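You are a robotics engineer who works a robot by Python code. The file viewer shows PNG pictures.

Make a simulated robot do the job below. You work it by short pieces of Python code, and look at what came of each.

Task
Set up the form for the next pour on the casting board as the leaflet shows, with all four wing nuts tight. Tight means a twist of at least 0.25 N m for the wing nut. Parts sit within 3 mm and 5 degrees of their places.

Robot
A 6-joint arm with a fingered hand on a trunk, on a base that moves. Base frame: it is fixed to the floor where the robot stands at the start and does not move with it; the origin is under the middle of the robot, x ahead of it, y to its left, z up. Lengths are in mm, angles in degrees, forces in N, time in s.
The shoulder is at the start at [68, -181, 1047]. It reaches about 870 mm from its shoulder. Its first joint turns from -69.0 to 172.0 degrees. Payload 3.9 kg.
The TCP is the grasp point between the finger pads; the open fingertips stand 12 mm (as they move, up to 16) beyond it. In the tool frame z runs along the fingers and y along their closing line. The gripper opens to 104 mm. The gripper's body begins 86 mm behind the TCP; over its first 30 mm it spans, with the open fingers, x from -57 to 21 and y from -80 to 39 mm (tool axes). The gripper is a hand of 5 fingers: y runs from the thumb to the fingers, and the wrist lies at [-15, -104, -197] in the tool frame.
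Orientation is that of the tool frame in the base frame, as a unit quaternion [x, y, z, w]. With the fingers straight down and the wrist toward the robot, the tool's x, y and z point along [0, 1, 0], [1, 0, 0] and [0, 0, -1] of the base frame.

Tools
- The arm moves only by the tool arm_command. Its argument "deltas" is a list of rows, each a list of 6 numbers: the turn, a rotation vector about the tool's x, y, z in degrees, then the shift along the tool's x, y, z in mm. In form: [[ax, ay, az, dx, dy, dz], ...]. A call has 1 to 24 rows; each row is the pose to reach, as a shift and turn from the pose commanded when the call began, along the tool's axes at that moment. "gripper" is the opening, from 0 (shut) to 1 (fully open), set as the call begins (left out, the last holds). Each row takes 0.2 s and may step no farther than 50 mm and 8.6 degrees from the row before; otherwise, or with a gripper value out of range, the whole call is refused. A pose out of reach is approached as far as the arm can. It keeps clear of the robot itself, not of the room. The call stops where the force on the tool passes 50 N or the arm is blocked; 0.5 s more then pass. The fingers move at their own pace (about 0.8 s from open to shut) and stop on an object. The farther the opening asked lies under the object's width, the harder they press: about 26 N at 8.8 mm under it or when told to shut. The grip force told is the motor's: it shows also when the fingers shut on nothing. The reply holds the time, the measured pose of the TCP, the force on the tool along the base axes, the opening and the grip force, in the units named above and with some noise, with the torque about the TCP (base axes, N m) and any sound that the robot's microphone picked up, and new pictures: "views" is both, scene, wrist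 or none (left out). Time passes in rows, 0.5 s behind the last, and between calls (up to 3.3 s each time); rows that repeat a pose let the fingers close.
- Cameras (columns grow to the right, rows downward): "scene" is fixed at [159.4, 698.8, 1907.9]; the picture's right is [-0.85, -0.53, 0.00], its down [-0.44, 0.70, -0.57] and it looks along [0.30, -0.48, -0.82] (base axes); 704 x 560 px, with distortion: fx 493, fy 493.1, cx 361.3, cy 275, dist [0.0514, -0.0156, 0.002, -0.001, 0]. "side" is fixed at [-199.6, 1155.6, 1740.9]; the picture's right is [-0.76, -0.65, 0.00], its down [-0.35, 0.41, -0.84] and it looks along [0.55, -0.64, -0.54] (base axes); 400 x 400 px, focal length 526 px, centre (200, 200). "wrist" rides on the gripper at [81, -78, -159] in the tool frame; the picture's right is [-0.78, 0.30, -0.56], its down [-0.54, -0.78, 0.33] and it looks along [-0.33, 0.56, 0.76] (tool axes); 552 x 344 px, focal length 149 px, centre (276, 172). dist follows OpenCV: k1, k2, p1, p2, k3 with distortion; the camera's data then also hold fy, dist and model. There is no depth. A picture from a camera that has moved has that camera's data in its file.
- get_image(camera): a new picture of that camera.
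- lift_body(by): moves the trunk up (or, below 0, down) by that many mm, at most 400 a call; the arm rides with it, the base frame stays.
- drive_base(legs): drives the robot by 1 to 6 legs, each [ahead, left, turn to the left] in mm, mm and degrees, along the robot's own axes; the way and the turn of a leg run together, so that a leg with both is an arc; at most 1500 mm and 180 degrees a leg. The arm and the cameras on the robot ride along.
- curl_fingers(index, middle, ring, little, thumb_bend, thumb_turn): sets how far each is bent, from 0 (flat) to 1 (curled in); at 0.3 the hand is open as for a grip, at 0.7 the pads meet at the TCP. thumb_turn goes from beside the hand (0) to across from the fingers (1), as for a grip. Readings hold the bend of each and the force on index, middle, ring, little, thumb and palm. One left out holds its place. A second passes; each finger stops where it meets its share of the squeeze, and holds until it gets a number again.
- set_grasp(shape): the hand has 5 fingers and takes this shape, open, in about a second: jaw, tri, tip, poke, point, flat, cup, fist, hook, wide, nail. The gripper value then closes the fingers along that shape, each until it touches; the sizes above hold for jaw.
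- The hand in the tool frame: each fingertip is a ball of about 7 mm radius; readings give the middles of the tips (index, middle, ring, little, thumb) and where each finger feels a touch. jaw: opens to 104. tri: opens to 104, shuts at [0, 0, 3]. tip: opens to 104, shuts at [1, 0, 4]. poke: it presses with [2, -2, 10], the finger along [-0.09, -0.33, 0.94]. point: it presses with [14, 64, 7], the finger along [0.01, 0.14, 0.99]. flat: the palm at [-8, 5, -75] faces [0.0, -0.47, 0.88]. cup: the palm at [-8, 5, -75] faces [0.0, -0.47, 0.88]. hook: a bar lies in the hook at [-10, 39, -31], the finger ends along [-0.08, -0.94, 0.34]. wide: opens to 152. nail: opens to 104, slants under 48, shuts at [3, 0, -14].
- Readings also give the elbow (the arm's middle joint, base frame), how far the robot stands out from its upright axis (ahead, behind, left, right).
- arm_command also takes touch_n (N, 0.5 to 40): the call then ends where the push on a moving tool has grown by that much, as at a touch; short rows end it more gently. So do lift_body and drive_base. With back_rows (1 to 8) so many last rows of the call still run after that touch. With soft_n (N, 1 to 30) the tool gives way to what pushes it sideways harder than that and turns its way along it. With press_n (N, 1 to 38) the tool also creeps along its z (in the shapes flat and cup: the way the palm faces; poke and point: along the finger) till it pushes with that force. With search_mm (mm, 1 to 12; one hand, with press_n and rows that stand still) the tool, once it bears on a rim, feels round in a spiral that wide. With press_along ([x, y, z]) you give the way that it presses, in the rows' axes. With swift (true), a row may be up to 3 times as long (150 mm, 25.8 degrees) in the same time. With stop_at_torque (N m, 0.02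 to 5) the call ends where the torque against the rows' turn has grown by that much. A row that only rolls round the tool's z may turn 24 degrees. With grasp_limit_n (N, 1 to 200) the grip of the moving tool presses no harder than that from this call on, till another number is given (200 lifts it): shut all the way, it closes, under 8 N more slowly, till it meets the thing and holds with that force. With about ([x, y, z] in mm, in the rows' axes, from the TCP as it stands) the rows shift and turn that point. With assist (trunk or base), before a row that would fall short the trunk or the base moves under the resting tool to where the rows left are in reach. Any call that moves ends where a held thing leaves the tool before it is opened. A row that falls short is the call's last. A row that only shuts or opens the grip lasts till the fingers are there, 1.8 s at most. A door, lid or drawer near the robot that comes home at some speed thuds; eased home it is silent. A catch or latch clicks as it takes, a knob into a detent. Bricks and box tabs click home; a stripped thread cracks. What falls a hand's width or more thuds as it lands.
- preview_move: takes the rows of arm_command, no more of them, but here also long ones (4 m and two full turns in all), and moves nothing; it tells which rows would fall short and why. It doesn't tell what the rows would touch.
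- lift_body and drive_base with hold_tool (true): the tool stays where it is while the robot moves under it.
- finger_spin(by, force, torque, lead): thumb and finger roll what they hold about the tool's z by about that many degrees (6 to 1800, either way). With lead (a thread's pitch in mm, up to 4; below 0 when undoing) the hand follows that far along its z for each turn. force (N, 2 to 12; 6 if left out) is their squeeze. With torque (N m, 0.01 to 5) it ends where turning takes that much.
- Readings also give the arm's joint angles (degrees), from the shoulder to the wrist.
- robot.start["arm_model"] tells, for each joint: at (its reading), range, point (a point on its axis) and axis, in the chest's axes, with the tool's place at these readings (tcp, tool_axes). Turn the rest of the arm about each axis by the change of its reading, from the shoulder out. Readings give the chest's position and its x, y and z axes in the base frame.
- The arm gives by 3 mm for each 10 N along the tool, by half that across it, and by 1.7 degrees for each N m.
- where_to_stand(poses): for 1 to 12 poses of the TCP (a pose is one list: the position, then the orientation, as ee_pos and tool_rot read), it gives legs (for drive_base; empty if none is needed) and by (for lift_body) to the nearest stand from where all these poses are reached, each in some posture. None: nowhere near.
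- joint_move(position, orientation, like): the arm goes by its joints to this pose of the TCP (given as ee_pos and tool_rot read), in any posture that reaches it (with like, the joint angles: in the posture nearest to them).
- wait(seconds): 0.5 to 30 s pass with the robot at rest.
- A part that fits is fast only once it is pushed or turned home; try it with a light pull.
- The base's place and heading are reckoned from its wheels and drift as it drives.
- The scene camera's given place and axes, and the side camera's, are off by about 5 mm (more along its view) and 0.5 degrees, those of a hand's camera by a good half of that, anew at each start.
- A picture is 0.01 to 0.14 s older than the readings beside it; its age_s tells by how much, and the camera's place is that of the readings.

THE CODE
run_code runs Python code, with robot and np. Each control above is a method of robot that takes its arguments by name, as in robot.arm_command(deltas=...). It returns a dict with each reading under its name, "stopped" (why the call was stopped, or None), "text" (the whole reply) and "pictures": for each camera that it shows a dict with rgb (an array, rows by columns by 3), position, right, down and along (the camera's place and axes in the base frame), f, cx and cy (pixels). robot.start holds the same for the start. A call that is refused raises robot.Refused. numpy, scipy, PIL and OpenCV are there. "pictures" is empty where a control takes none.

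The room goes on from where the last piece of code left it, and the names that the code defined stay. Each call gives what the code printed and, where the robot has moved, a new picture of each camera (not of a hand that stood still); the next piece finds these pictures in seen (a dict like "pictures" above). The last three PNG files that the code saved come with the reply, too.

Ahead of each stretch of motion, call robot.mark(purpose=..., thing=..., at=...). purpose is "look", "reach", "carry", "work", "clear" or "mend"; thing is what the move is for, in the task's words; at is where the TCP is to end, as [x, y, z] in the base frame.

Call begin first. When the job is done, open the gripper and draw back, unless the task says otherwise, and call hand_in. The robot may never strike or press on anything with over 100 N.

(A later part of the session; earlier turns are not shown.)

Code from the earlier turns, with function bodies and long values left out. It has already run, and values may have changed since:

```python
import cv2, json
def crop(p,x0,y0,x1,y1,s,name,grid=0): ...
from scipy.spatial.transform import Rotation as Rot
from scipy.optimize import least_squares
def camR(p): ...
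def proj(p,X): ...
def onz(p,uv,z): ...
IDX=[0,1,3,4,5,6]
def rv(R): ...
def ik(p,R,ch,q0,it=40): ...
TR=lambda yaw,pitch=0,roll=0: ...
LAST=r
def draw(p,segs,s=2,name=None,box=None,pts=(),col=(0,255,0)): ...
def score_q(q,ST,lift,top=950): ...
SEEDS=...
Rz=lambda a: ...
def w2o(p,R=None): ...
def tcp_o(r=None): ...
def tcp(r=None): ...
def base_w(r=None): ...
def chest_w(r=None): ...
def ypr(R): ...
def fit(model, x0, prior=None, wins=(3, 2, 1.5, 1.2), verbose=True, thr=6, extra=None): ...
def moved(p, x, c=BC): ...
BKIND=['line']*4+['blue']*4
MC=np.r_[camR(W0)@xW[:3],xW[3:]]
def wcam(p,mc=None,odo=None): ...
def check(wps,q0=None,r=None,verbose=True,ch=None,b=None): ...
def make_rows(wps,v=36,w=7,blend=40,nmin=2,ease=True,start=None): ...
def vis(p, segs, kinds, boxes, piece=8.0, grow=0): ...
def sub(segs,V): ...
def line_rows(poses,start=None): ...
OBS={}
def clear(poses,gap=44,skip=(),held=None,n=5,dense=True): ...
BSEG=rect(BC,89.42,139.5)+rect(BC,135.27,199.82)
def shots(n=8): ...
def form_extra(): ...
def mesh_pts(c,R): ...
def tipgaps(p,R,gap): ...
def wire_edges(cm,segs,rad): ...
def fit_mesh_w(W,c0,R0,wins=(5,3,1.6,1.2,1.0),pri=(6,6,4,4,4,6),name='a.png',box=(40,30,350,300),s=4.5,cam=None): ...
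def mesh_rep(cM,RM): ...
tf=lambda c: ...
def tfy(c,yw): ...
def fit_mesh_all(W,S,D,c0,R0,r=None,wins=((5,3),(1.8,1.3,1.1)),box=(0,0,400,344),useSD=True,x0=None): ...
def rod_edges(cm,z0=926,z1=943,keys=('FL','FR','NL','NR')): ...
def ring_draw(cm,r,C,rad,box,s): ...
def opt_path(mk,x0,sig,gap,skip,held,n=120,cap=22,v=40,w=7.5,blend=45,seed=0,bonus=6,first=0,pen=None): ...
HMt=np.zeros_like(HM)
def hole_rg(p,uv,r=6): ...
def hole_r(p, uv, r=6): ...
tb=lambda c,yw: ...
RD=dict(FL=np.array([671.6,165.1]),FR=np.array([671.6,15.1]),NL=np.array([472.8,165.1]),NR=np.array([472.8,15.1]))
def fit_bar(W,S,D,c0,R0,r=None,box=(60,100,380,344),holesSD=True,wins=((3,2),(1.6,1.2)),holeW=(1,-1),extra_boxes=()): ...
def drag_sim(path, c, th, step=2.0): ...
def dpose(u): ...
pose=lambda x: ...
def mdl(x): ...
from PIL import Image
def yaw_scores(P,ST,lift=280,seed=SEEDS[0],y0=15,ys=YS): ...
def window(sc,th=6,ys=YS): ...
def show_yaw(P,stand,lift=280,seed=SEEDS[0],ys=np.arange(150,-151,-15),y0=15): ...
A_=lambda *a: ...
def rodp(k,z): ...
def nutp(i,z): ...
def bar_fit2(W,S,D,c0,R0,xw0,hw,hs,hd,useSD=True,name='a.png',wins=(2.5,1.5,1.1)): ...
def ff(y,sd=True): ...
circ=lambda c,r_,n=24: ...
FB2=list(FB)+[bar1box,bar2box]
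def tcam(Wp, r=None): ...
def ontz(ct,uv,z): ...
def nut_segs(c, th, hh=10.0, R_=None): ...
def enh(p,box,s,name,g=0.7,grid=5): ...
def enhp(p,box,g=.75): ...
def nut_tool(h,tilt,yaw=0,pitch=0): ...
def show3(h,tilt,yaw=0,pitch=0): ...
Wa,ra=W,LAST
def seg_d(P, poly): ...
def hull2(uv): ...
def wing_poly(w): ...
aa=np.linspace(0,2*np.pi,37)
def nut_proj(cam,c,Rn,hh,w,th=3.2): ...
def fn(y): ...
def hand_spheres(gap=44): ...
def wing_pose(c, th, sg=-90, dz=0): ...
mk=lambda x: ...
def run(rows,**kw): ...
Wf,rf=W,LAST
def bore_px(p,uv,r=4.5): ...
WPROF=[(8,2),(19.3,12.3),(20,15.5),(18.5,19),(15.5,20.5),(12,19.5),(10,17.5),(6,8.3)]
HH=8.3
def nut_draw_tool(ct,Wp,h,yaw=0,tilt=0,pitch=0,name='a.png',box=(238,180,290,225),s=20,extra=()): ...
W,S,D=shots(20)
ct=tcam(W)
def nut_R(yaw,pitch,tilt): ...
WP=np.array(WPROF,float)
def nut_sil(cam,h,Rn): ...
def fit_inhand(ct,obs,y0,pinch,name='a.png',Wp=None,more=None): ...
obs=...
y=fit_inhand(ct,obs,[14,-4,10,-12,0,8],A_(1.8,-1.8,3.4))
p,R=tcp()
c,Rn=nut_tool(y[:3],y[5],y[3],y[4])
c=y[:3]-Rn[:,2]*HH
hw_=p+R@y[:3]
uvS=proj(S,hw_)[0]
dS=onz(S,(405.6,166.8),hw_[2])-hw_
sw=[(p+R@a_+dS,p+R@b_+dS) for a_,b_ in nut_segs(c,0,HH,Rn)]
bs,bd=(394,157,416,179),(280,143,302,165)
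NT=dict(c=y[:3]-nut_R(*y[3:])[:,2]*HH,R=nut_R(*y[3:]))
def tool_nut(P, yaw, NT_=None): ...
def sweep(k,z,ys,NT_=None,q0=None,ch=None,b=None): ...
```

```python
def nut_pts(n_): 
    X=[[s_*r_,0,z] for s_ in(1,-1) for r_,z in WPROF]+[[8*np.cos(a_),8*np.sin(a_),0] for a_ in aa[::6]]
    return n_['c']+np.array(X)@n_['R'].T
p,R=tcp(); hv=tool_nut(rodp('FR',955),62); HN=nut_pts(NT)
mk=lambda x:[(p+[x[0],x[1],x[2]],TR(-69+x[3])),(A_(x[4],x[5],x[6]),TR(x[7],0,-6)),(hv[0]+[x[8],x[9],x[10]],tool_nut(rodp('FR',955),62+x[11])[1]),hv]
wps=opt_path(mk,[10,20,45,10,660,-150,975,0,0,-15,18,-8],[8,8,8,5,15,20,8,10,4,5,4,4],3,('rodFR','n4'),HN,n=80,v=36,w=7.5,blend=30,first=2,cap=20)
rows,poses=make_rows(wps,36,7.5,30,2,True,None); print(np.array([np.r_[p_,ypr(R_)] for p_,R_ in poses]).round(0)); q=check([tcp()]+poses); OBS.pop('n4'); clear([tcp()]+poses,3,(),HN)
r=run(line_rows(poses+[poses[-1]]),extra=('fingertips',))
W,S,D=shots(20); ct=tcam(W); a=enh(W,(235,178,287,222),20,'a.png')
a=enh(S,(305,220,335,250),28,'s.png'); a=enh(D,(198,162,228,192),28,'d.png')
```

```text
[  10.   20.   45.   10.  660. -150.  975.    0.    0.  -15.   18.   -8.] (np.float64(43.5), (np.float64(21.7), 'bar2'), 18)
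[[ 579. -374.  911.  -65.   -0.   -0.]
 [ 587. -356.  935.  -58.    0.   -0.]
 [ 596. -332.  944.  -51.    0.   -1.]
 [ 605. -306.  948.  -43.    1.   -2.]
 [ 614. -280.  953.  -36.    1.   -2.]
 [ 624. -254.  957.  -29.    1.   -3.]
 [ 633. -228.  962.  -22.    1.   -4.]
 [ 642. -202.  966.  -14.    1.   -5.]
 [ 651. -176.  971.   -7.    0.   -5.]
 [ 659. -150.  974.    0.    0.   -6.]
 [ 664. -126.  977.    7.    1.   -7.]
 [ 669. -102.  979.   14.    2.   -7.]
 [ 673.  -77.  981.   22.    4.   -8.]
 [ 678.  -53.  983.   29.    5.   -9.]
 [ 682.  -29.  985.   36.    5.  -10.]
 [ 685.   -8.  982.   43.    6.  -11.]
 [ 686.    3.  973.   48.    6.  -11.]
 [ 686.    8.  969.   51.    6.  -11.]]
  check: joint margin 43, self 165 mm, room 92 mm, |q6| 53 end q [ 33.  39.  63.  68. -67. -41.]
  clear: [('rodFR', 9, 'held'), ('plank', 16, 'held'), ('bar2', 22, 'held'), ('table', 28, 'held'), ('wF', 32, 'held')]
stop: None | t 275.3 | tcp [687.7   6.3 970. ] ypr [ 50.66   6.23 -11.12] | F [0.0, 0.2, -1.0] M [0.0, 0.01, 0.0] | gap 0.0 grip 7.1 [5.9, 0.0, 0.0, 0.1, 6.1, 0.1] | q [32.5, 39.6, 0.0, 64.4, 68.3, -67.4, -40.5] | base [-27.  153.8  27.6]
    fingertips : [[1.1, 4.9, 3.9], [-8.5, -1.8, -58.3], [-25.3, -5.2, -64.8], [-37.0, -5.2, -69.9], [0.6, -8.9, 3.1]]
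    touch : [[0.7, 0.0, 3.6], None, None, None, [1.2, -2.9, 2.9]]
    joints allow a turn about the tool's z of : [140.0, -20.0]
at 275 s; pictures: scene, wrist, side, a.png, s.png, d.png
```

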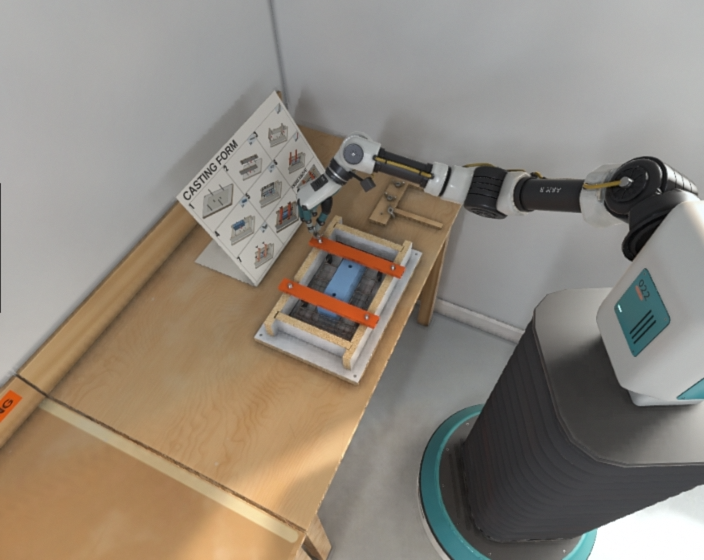

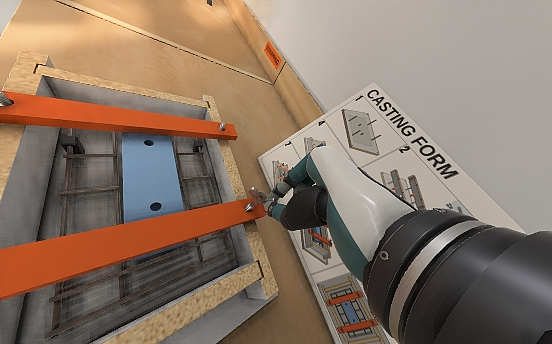

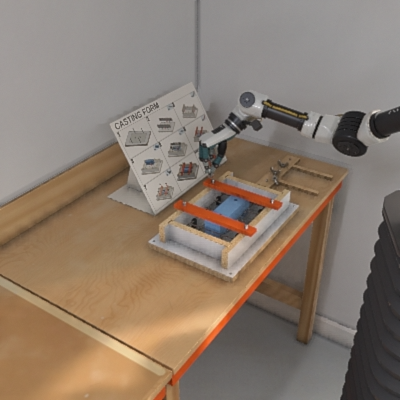

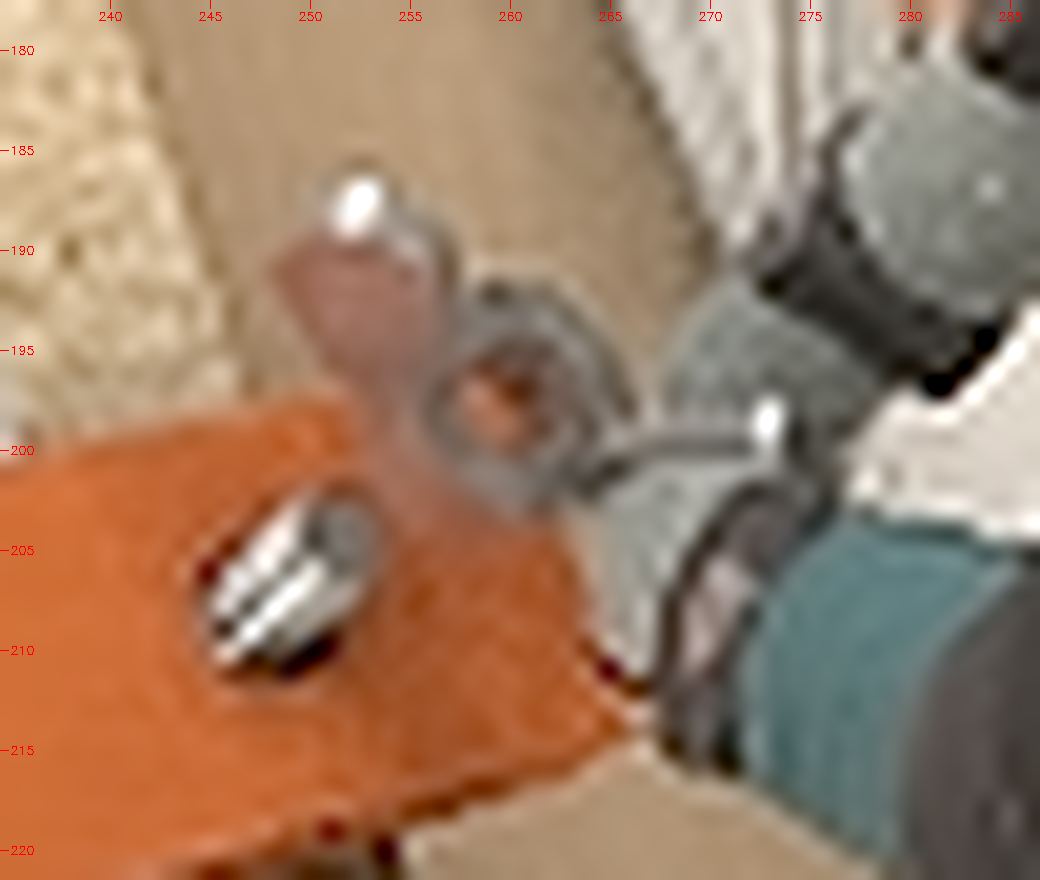

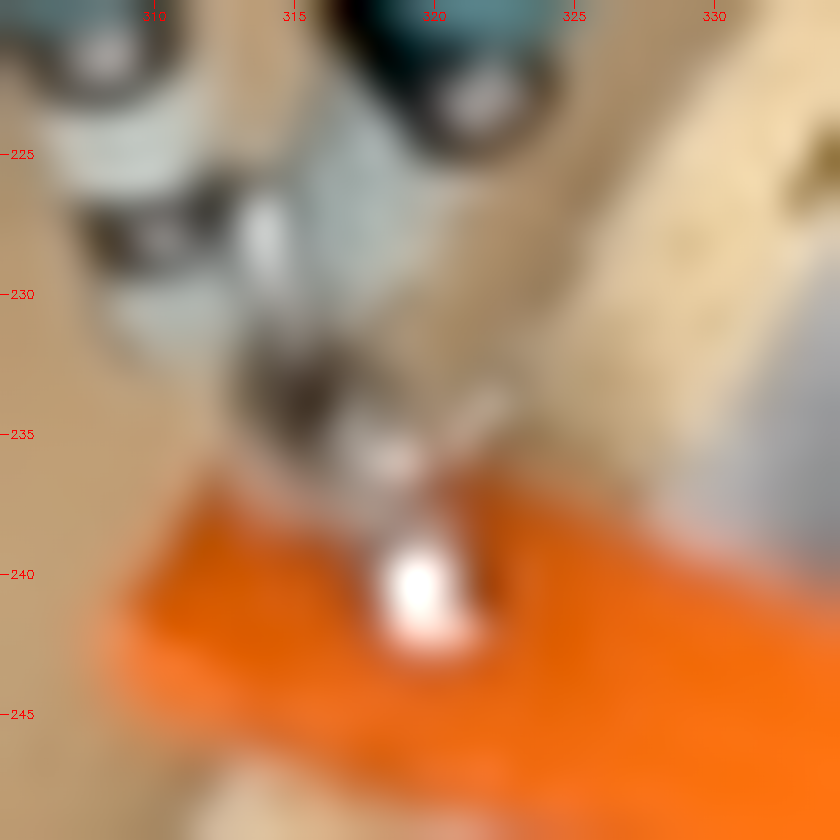

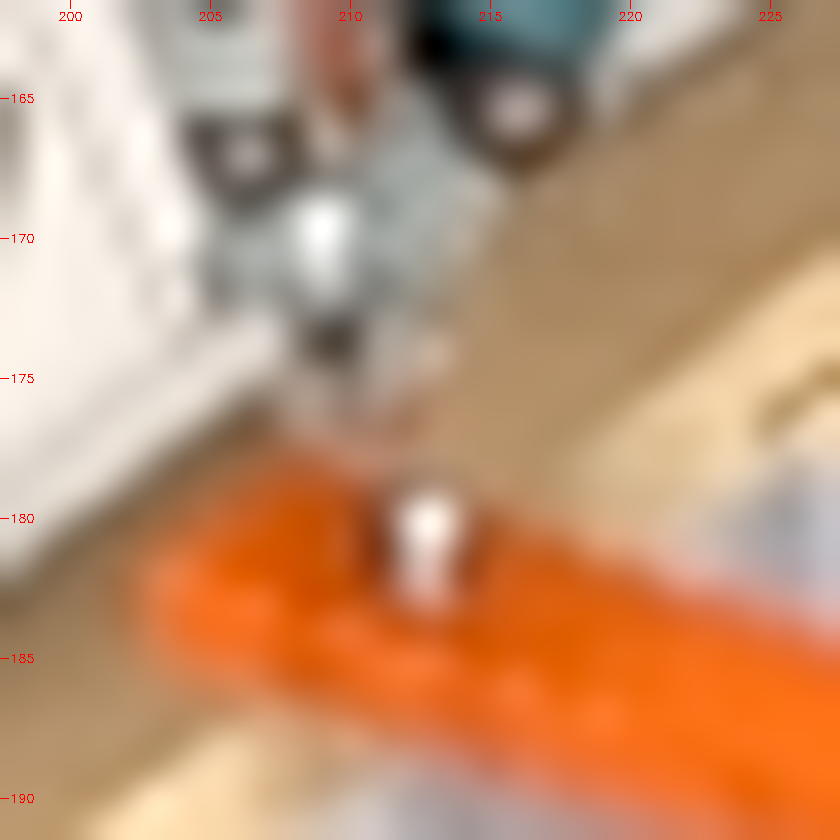

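```python
def bar_extra():
    sg,kd=form_extra(); sg=list(sg); kd=list(kd); return sg,kd
def reg2(W,x0=(0,0,1,0,0,0),wins=(6,3,1.5,1.2),name=None,rods=()):
    P0=tcp()[0]; cw=wcam(W); sg,kd=form_extra(); sg=BSEG+sg; kd=BKIND+kd
    V=vis(moved(cw,x0,P0),sg,None,FB2)
    mdl=lambda x:[dict(cam=moved(cw,x,P0),segs=sub(sg,V),kind=[kd[v[0]] for v in V],mask=HMt,thr=4,pts=[(X,np.array(uv),.1) for X,uv in rods])]
    x=fit(mdl,x0,wins=wins,extra=lambda x:x/np.array((10,10,1.5,.25,.25,1.5)),verbose=False); m=mdl(x)[0]; print('reg',x.round(2))
    if name: draw(m['cam'],list(m['segs'])+sum([circ(rodp(k,946),3,10) for k in RD],[]),2.5,name)
    return x,m['cam']
xw,cm=reg2(W,name='r.png'); print('rod top px',proj(cm,rodp('FR',946)),'base',proj(cm,rodp('FR',933.3)))
p,R=tcp(); pt_=p+xw[:3]; Rt_=Rot.from_rotvec(np.radians(xw[3:])).as_matrix()@R
obs=dict(bore=[(257.6,197.3),(260.6,194.4),(263.2,197.6),(260.5,200.5)],top=[(255.7,197.5),(258,202.2),(261.5,203.4),(260.5,191.7),(263.8,193.7),(266,198)],
  A=[(257.2,190.5),(255,187.5),(252.5,185.8),(250,187.3),(247.9,190.5),(249.3,193.7),(251.8,196.5)],hub=[(253,201),(255,203.8),(258,205)],B=[(267,198),(270.5,197.6),(274,197.8)])
def more(h,Rn):
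    hw_=pt_+Rt_@h; return np.r_[(proj(S,hw_)[0]-[315.6,233.7])/.5,(proj(D,hw_)[0]-[209.4,173.6])/.5]
y=fit_inhand(ct,obs,y,A_(1.0,-1.6,3.4),more=more)
Rn=nut_R(*y[3:]); cw_=pt_+Rt_@(y[:3]-Rn[:,2]*HH); print('nut bottom',cw_.round(1),'axis',(Rt_@Rn[:,2]).round(3),'rod by wrist',onz(cm,(251.6,204.2),946).round(1))
sw=nut_segs(cw_,0,HH,Rt_@Rn)+circ(rodp('FR',946),3,10)+circ(rodp('FR',933.3),4,10)
bs,bd=(306,223,328,245),(199,164,221,186)
Image.fromarray(np.hstack([draw(enhp(S,bs),sw,30,None,box=bs),draw(enhp(D,bd),sw,30,None,box=bd)])).save('b.png')
a=draw(enhp(cm,(238,180,284,218)),sw,24,'a.png',box=(238,180,284,218))
```

```text
reg [ 2.44  0.48  0.32  0.15 -0.43  0.24]
rod top px [[251.83 203.65]] base [[248.07 207.19]]
hub top [14.  -2.3 11.2] yaw,pitch,tilt [-0.4 -6.6  7.7] sd [0.4 0.3 0.8 1.4 2.3 1.6] res [ 0.5  0.4  0.3  0.5  1.8  0.   0.2  0.2  0.4  0.1  0.1  0.2  2.   0.9  0.8  2.3  1.   0.6  0.6  1.   0.1  0.9  0.1  0.4 -0.7  0.3 -0.4  0.8  0.3  1.6  0.9] pinch [-13.8   0.3  14.6]
nut bottom [678.8  16.7 952.1] axis [-0.05 -0.04  1.  ] rod by wrist [671.   14.4 946. ]
at 275 s; pictures: r.png, b.png, a.png
```

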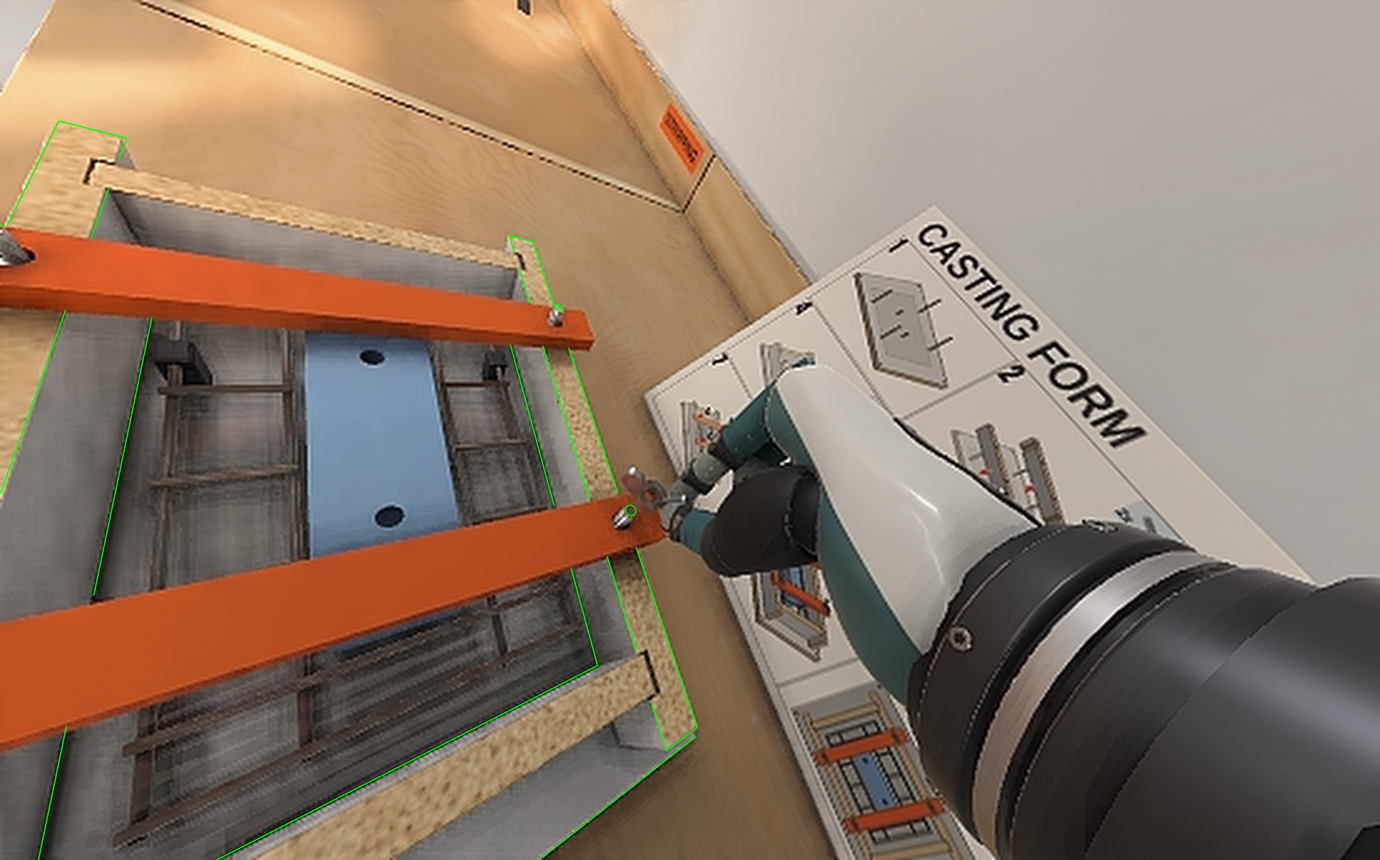

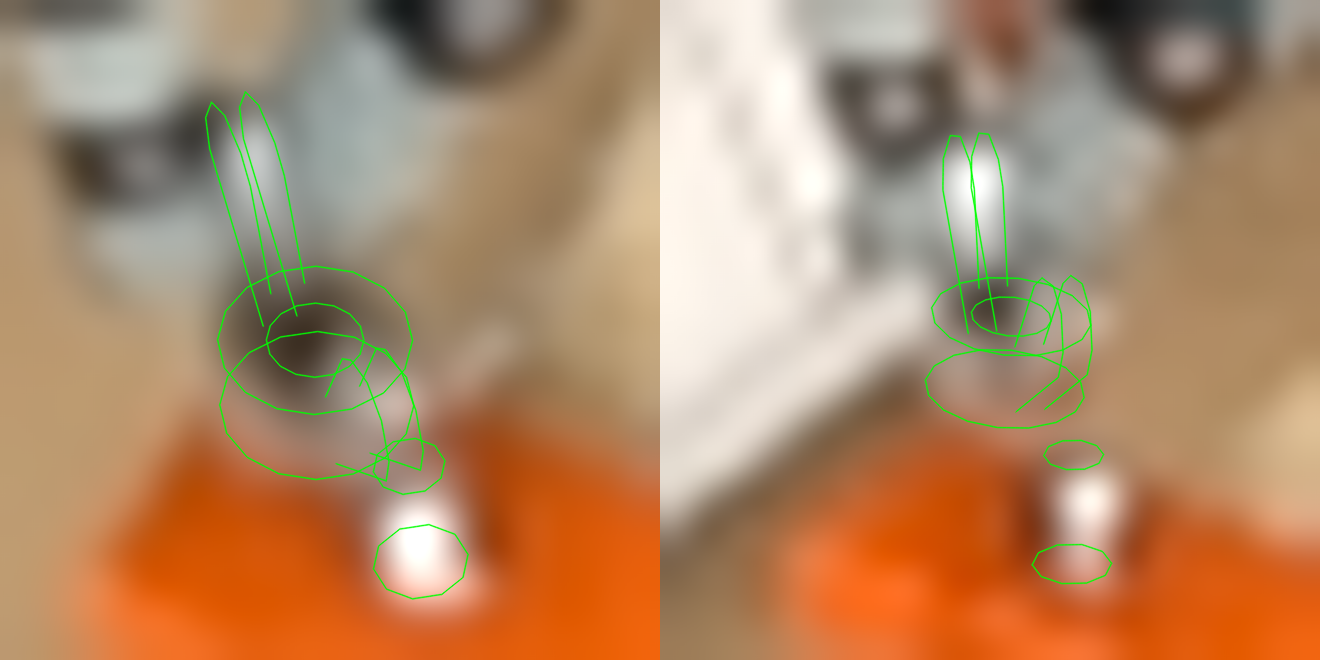

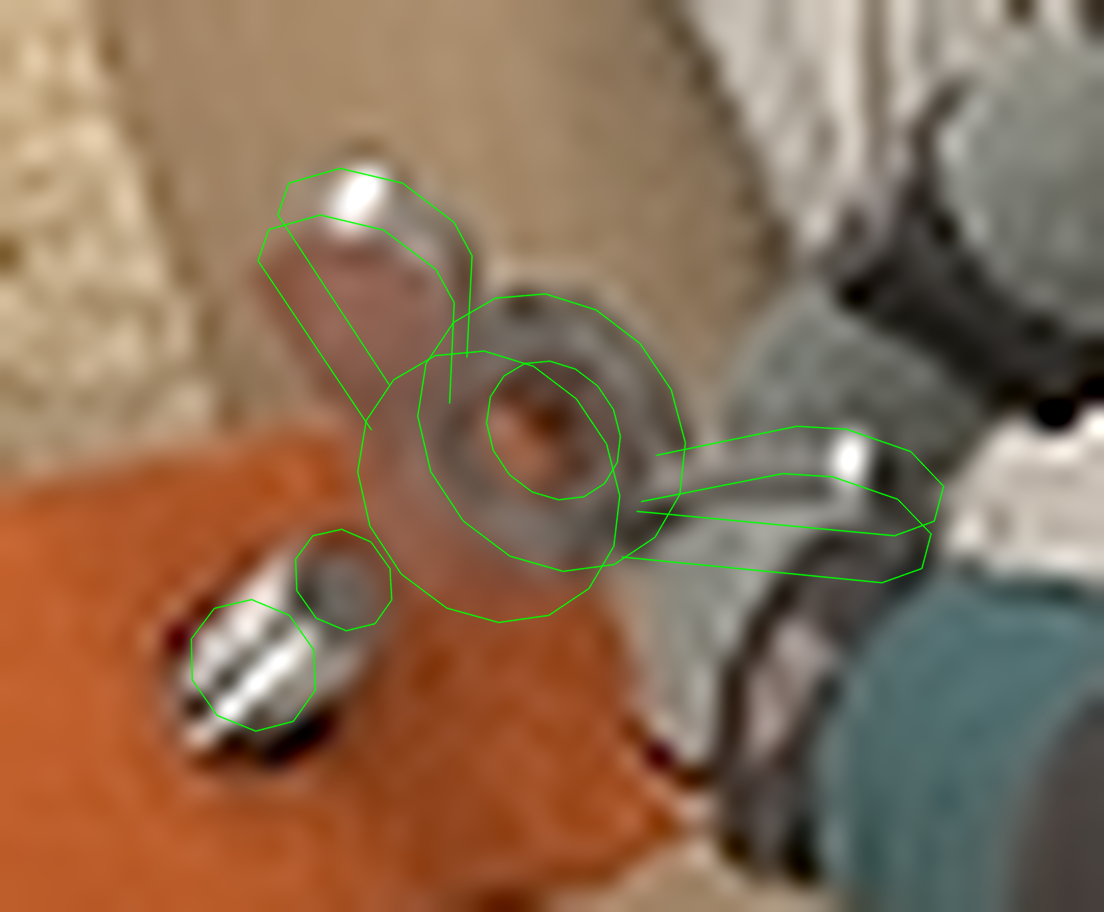

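```python
def move_rel(cw_,axis,tgt,pt_,Rt_,dyaw=0):
    # tool-frame row that takes the held nut (bottom cw_, axis) to tgt, upright
    w=np.cross(axis,[0,0,1.]); dR=Rz(dyaw)@Rot.from_rotvec(w/np.linalg.norm(w)*np.arcsin(np.linalg.norm(w))).as_matrix()
    P=np.array(tgt)+dR@(pt_-cw_); Rn_=dR@Rt_
    return np.r_[np.degrees(rv(Rt_.T@Rn_)),Rt_.T@(P-pt_)]
NT=dict(c=y[:3]-Rn[:,2]*HH,R=Rn); ROD=A_(671.0,14.5,946)
row=move_rel(cw_,Rt_@Rn[:,2],ROD+[0,0,3],pt_,Rt_,dyaw=6); print(row.round(2))
r=run([(row*.6).tolist(),row.tolist(),row.tolist()],extra=('fingertips',))
W,S,D=shots(20); ct=tcam(W); xw,cm=reg2(W,xw,wins=(3,1.5,1.2))
p,R=tcp(); pt_=p+xw[:3]; Rt_=Rot.from_rotvec(np.radians(xw[3:])).as_matrix()@R
cw_=pt_+Rt_@NT['c']; print('nut bottom',cw_.round(1),'axis',(Rt_@NT['R'][:,2]).round(3))
def views(cw_,Rw,k='FR',rod=None,bw=(240,180,286,218)):
    rod=rodp(k,946) if rod is None else rod
    sw=nut_segs(cw_,0,HH,Rw)+circ(rod,3,10)+circ(rod-[0,0,12.7],4,10); ims=[]
    for cam,hw in((cm,21),(S,11),(D,10)):
        u=np.round(proj(cam,rod+[0,0,8])[0]).astype(int); b=(u[0]-hw,u[1]-hw,u[0]+hw,u[1]+hw); e=enhp(cam,b)
        ims.append(np.vstack([cv2.resize(crop(e,*b,int(600/2/hw)+1,None,5),(600,600)),cv2.resize(draw(e,sw,int(600/2/hw)+1,None,box=b),(600,600))]))
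    Image.fromarray(np.hstack(ims)).save('a.png')
views(cw_,Rt_@NT['R'],rod=ROD)
```

```text
[ 4.43  1.51 -5.37  4.28 -4.56  2.89]
stop: None | t 276.1 | tcp [681.1   7.1 966.9] ypr [55.93  6.54 -7.52] | F [-0.4, 0.2, -1.1] M [0.05, 0.03, 0.01] | gap 0.0 grip 7.2 [6.6, 0.0, 0.0, 0.0, 6.6, 0.0] | q [37.4, 38.1, 0.0, 58.9, 66.2, -74.4, -46.2] | base [-27.  153.8  27.6]
    fingertips : [[2.0, 5.2, 4.0], [-8.5, -1.8, -58.3], [-25.3, -5.2, -64.8], [-37.0, -5.2, -69.9], [0.6, -8.9, 3.1]]
    touch : [[2.0, -0.6, 4.0], None, None, None, [0.6, -3.0, 3.4]]
    joints allow a turn about the tool's z of : [140.0, -10.0]
reg [ 1.01  1.    0.7   0.25 -0.52  0.21]
nut bottom [669.2  15.9 949.5] axis [-0.01 -0.    1.  ]
at 276 s; pictures: scene, wrist, side, a.png
```

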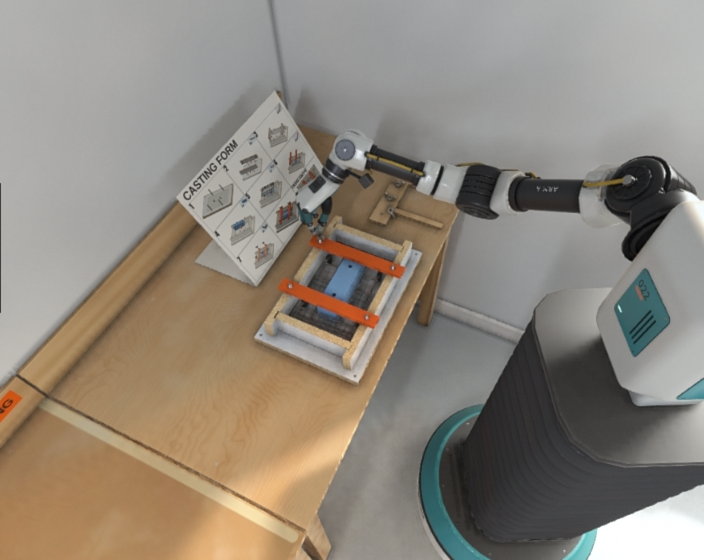

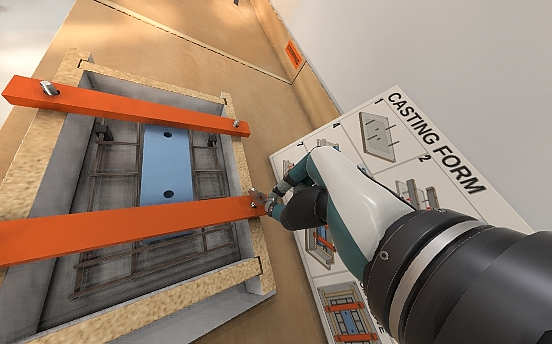

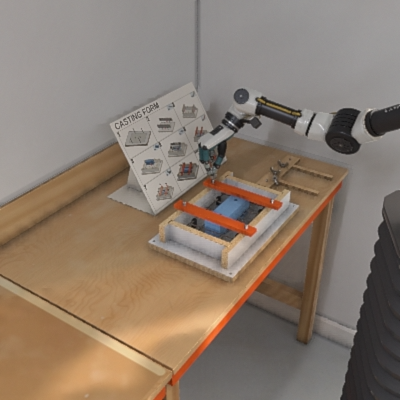

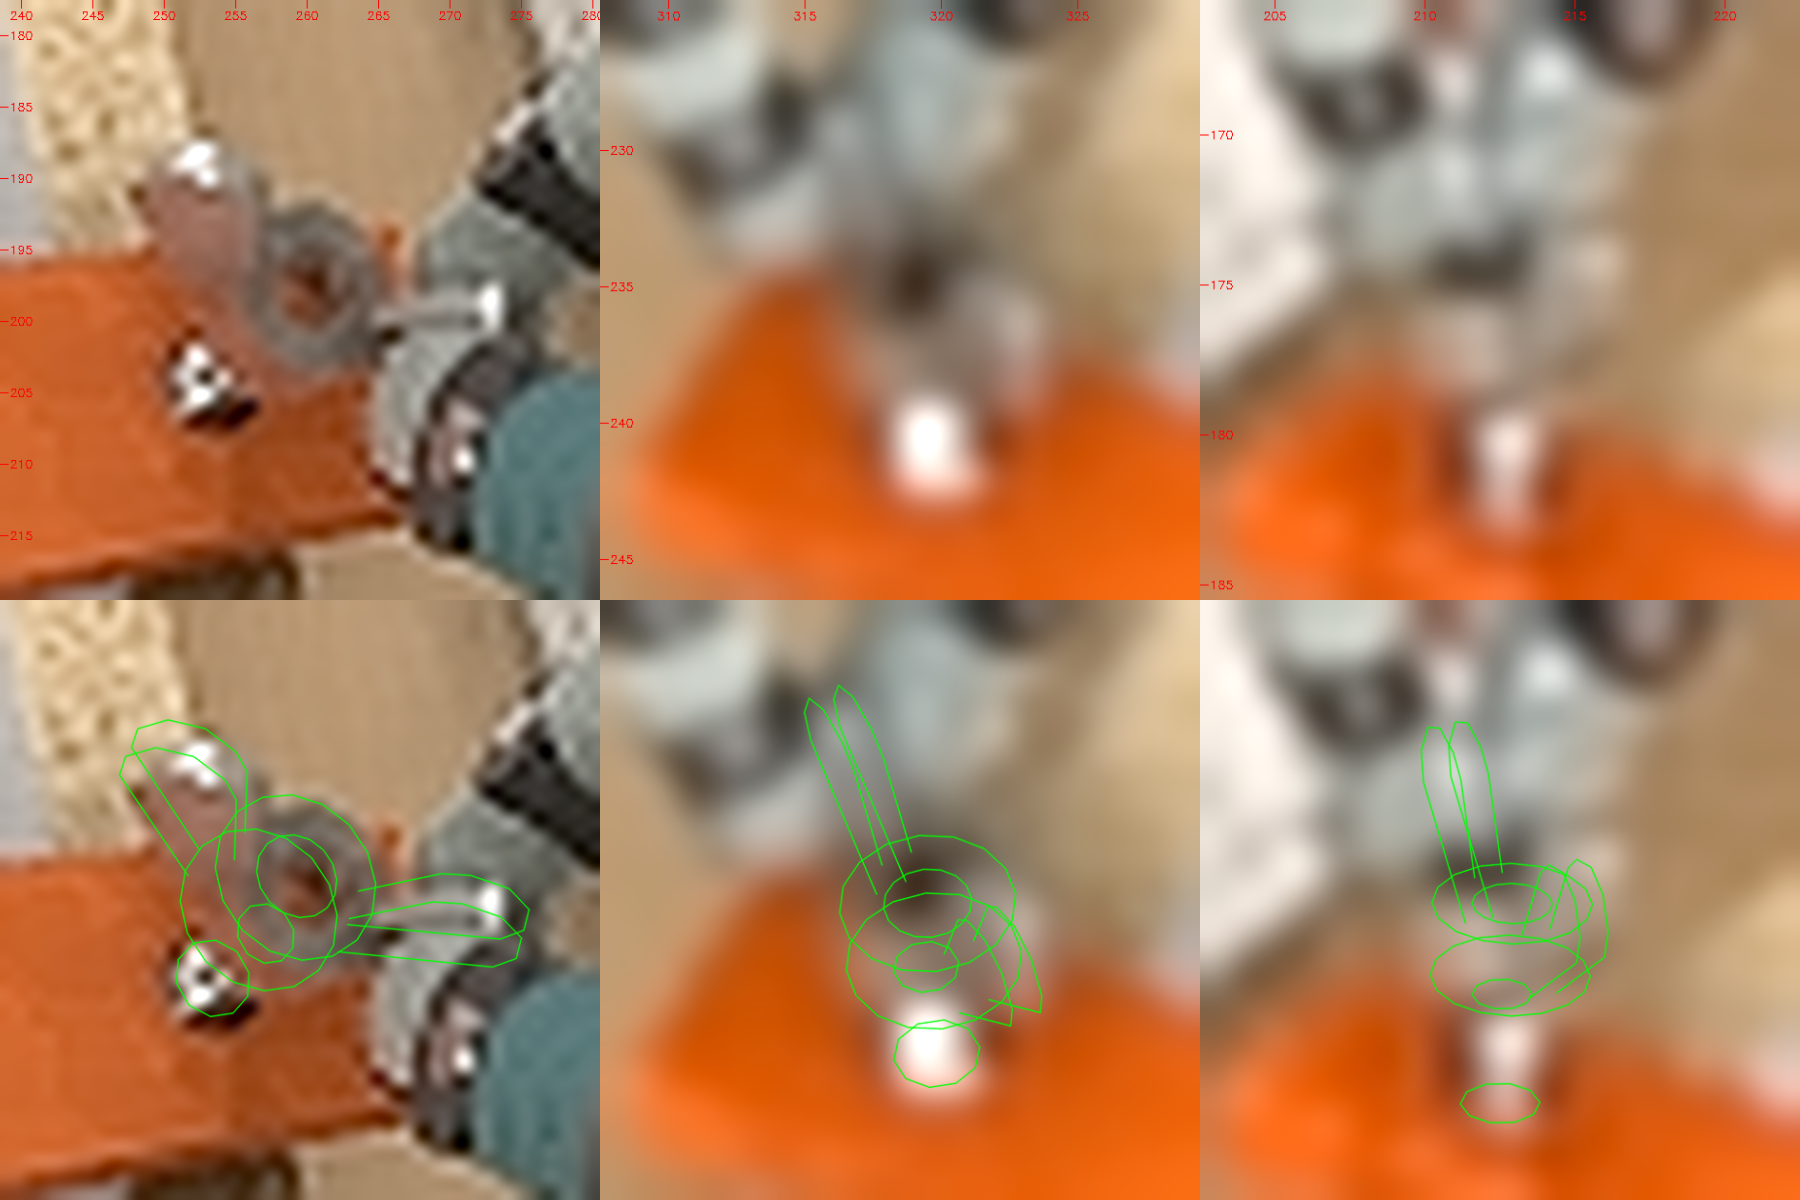

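```python
def raw_t(Wp,r):
    P,Rr=tcp_o(r); return Rr.T@(Wp['position']-P)
for Wp,r_ in((Wa,ra),(Wf,rf),(W,LAST)): print(raw_t(Wp,r_).round(2),tcam(Wp,r_)['position'].round(2),np.degrees(rv(camR(tcam(Wp,r_))@camR(ct).T)).round(2))
print(MC)
CT0=dict(ct); CT0['position']=A_(81,-78,-159)+(ct['position']-raw_t(W,LAST)); print(CT0['position'])
def hand_of(cm):
    Rr=camR(cm).T@camR(CT0); return cm['position']-Rr@CT0['position'],Rr
pt_,Rt_=hand_of(cm); print(pt_,tcp()[0])
obs=dict(bore=[(257.5,197.3),(260.5,194.5),(263.1,197.7),(260.4,200.7)],top=[(255.6,197.5),(258,202.4),(261.3,203.6),(260.3,191.8),(263.6,193.8),(265.6,198)],
  A=[(257.0,190.6),(255,188.0),(252.3,186.5),(249.7,187.8),(247.9,191),(249.3,194),(251.6,196.7)],B=[(267,198.2),(270.5,197.6),(274,197.6)])
def more(h,Rn):
    hw_=pt_+Rt_@h; return np.r_[(proj(S,hw_)[0]-[319.2,234.9])/.5,(proj(D,hw_)[0]-[212.1,174.5])/.5]
y=fit_inhand(CT0,obs,y,A_(1.3,-1.8,3.7),more=more)
Rn=nut_R(*y[3:]); NT=dict(c=y[:3]-Rn[:,2]*HH,R=Rn); cw_=pt_+Rt_@NT['c']; print('nut bottom',cw_.round(1),'axis',(Rt_@Rn[:,2]).round(3))
views(cw_,Rt_@NT['R'],rod=ROD)
```

```text
[  82.25  -77.19 -158.85] [  82.41  -76.87 -158.75] [-0.1   0.02 -0.04]
[  82.29  -77.58 -159.85] [  82.44  -77.27 -159.74] [-0.18 -0.11  0.1 ]
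[  79.76  -77.67 -159.92] [  79.92  -77.35 -159.82] [0. 0. 0.]
[-0.09 -0.3   0.2   0.1   0.18  0.03]
[  81.16  -77.68 -158.89]
[683.29   7.48 968.42] [681.06   7.05 966.9 ]
hub top [13.7 -3.3 11. ] yaw,pitch,tilt [-2.5 -4.9  9.5] sd [0.4 0.4 0.8 1.3 2.3 1.8] res [ 0.4  0.9  0.1  0.4  1.8  0.3  0.   0.6  0.1  0.5  0.4  0.   1.4  0.7  0.5  1.6  0.5  0.4  0.9  0.   0.1 -0.3  0.3 -0.3  0.6 -0.1  1.7  1.1] pinch [-13.1   0.1  14.6]
nut bottom [669.7  14.2 950.3] axis [0.03 0.01 1.  ]
at 276 s; pictures: a.png
```

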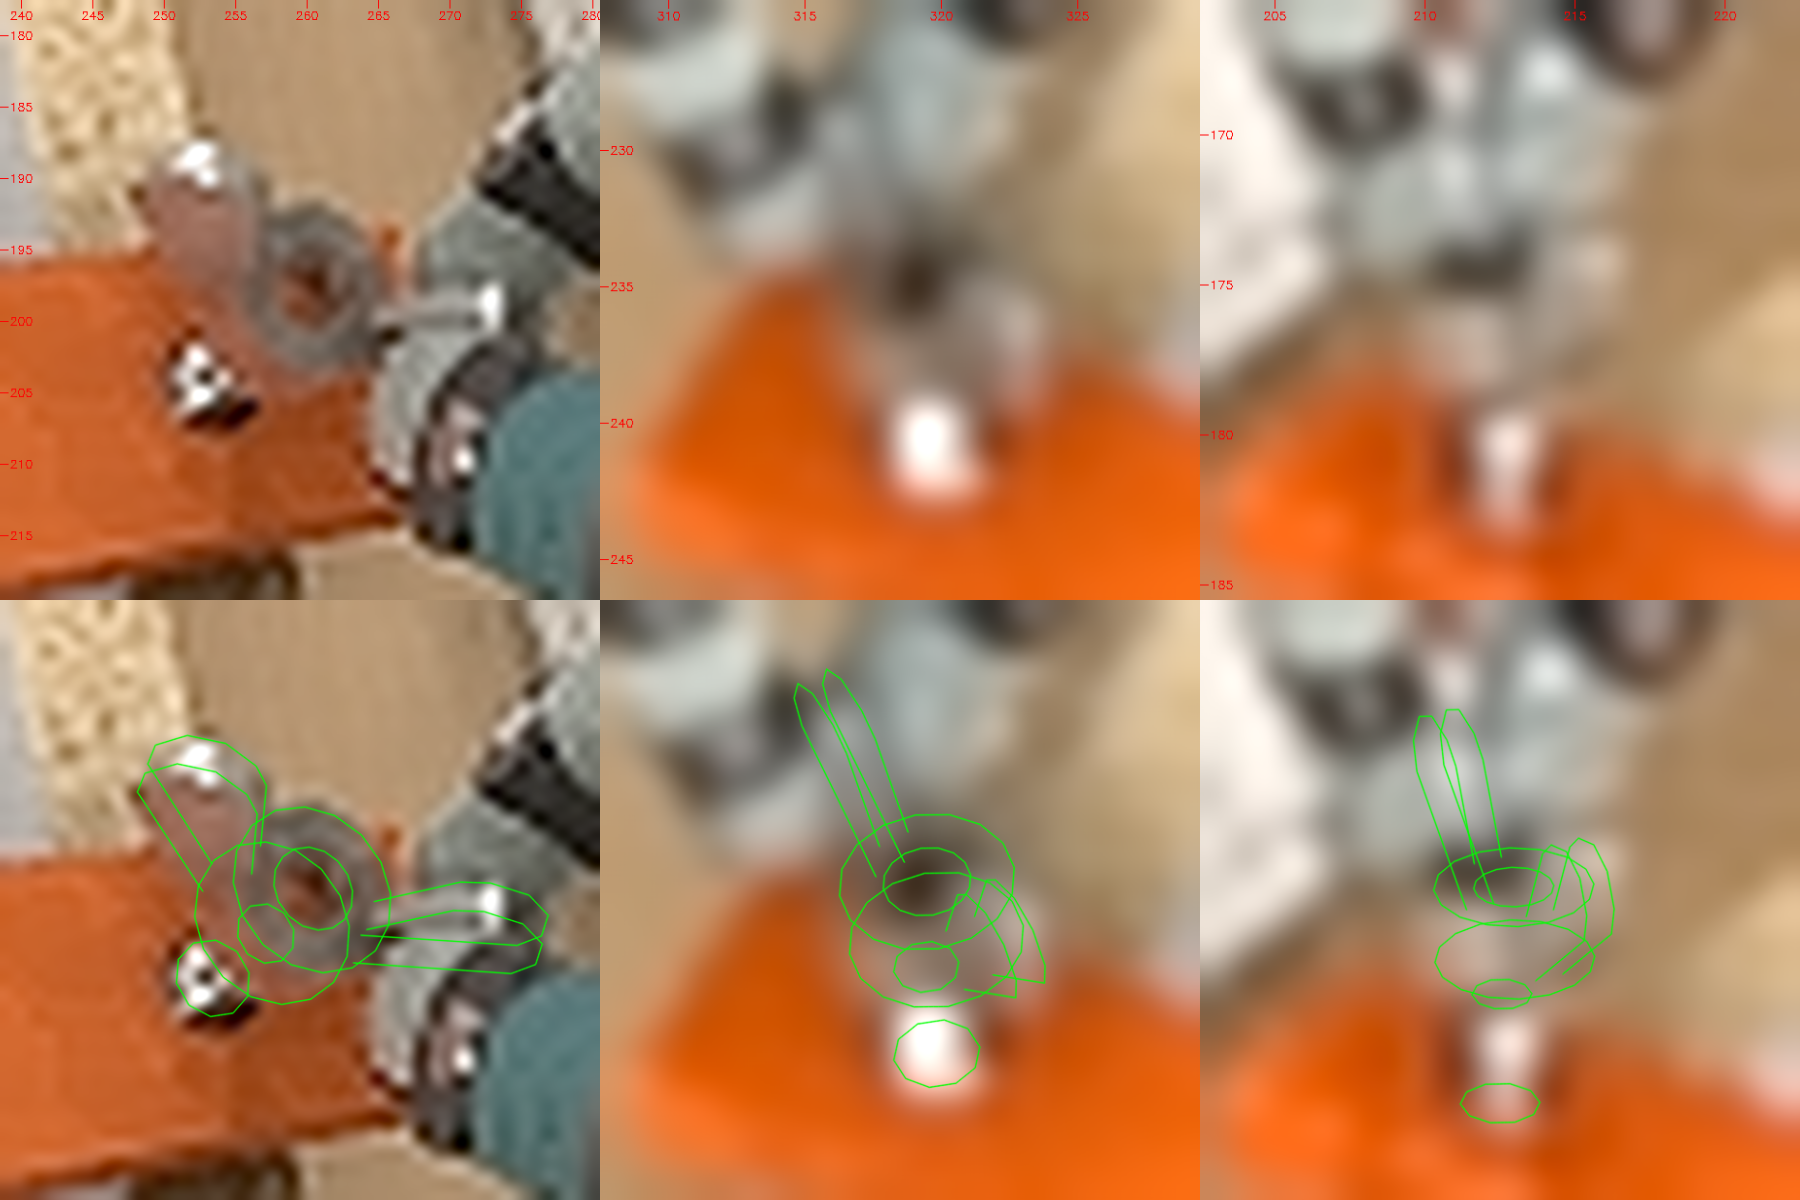

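```python
def wrow(d,Rt=None): return np.r_[0,0,0,(Rt_ if Rt is None else Rt).T@np.array(d,float)].round(3).tolist()
r=run([wrow([.6,.2,-z]) for z in (1.5,3,4,5,6,7,8,9,10,11)],touch_n=1.0,ok=True,extra=('fingertips',))
def look(k='FR',rod=None):
    global W,S,D,xw,cm,pt_,Rt_,cw_
    W,S,D=shots(20); xw,cm=reg2(W,xw,wins=(4,2,1.5,1.2)); pt_,Rt_=hand_of(cm); cw_=pt_+Rt_@NT['c']; print('hand',pt_.round(1),'nut bottom (if rigid)',cw_.round(1),'axis',(Rt_@NT['R'][:,2]).round(3))
    views(cw_,Rt_@NT['R'],k,rod=rod)
look(rod=ROD)
```

```text
stop: stopped in row 7: the force on the tool changed by as much as was asked; the commanded pose now lies on the row's line, as far along as the tool got | t 278.0 | tcp [682.6   7.6 961.5] ypr [55.79  6.64 -7.38] | F [-0.3, -0.8, 0.4] M [-0.01, -0.03, -0.03] | gap 0.0 grip 7.2 [6.5, 0.1, 0.0, 0.1, 6.6, 0.1] | q [37.6, 37.7, 0.0, 57.8, 66.0, -73.9, -47.0] | base [-27.  153.8  27.6]
    fingertips : [[2.0, 5.2, 4.0], [-8.5, -1.8, -58.3], [-25.3, -5.2, -64.8], [-37.0, -5.2, -69.9], [0.1, -8.6, 3.0]]
    touch : [[1.5, -0.6, 4.2], None, None, None, [1.5, -3.4, 3.0]]
    joints allow a turn about the tool's z of : [140.0, -10.0]
    stopped in row 7 : the force on the tool changed by as much as was asked; the commanded pose now lies on the row's line, as far along as the tool got
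reg [ 2.04 -0.24  0.7   0.19 -0.52  0.18]
hand [683.6   7.8 962.7] nut bottom (if rigid) [670.   14.6 944.6] axis [0.03 0.01 1.  ]
at 278 s; pictures: scene, wrist, side, a.png
```

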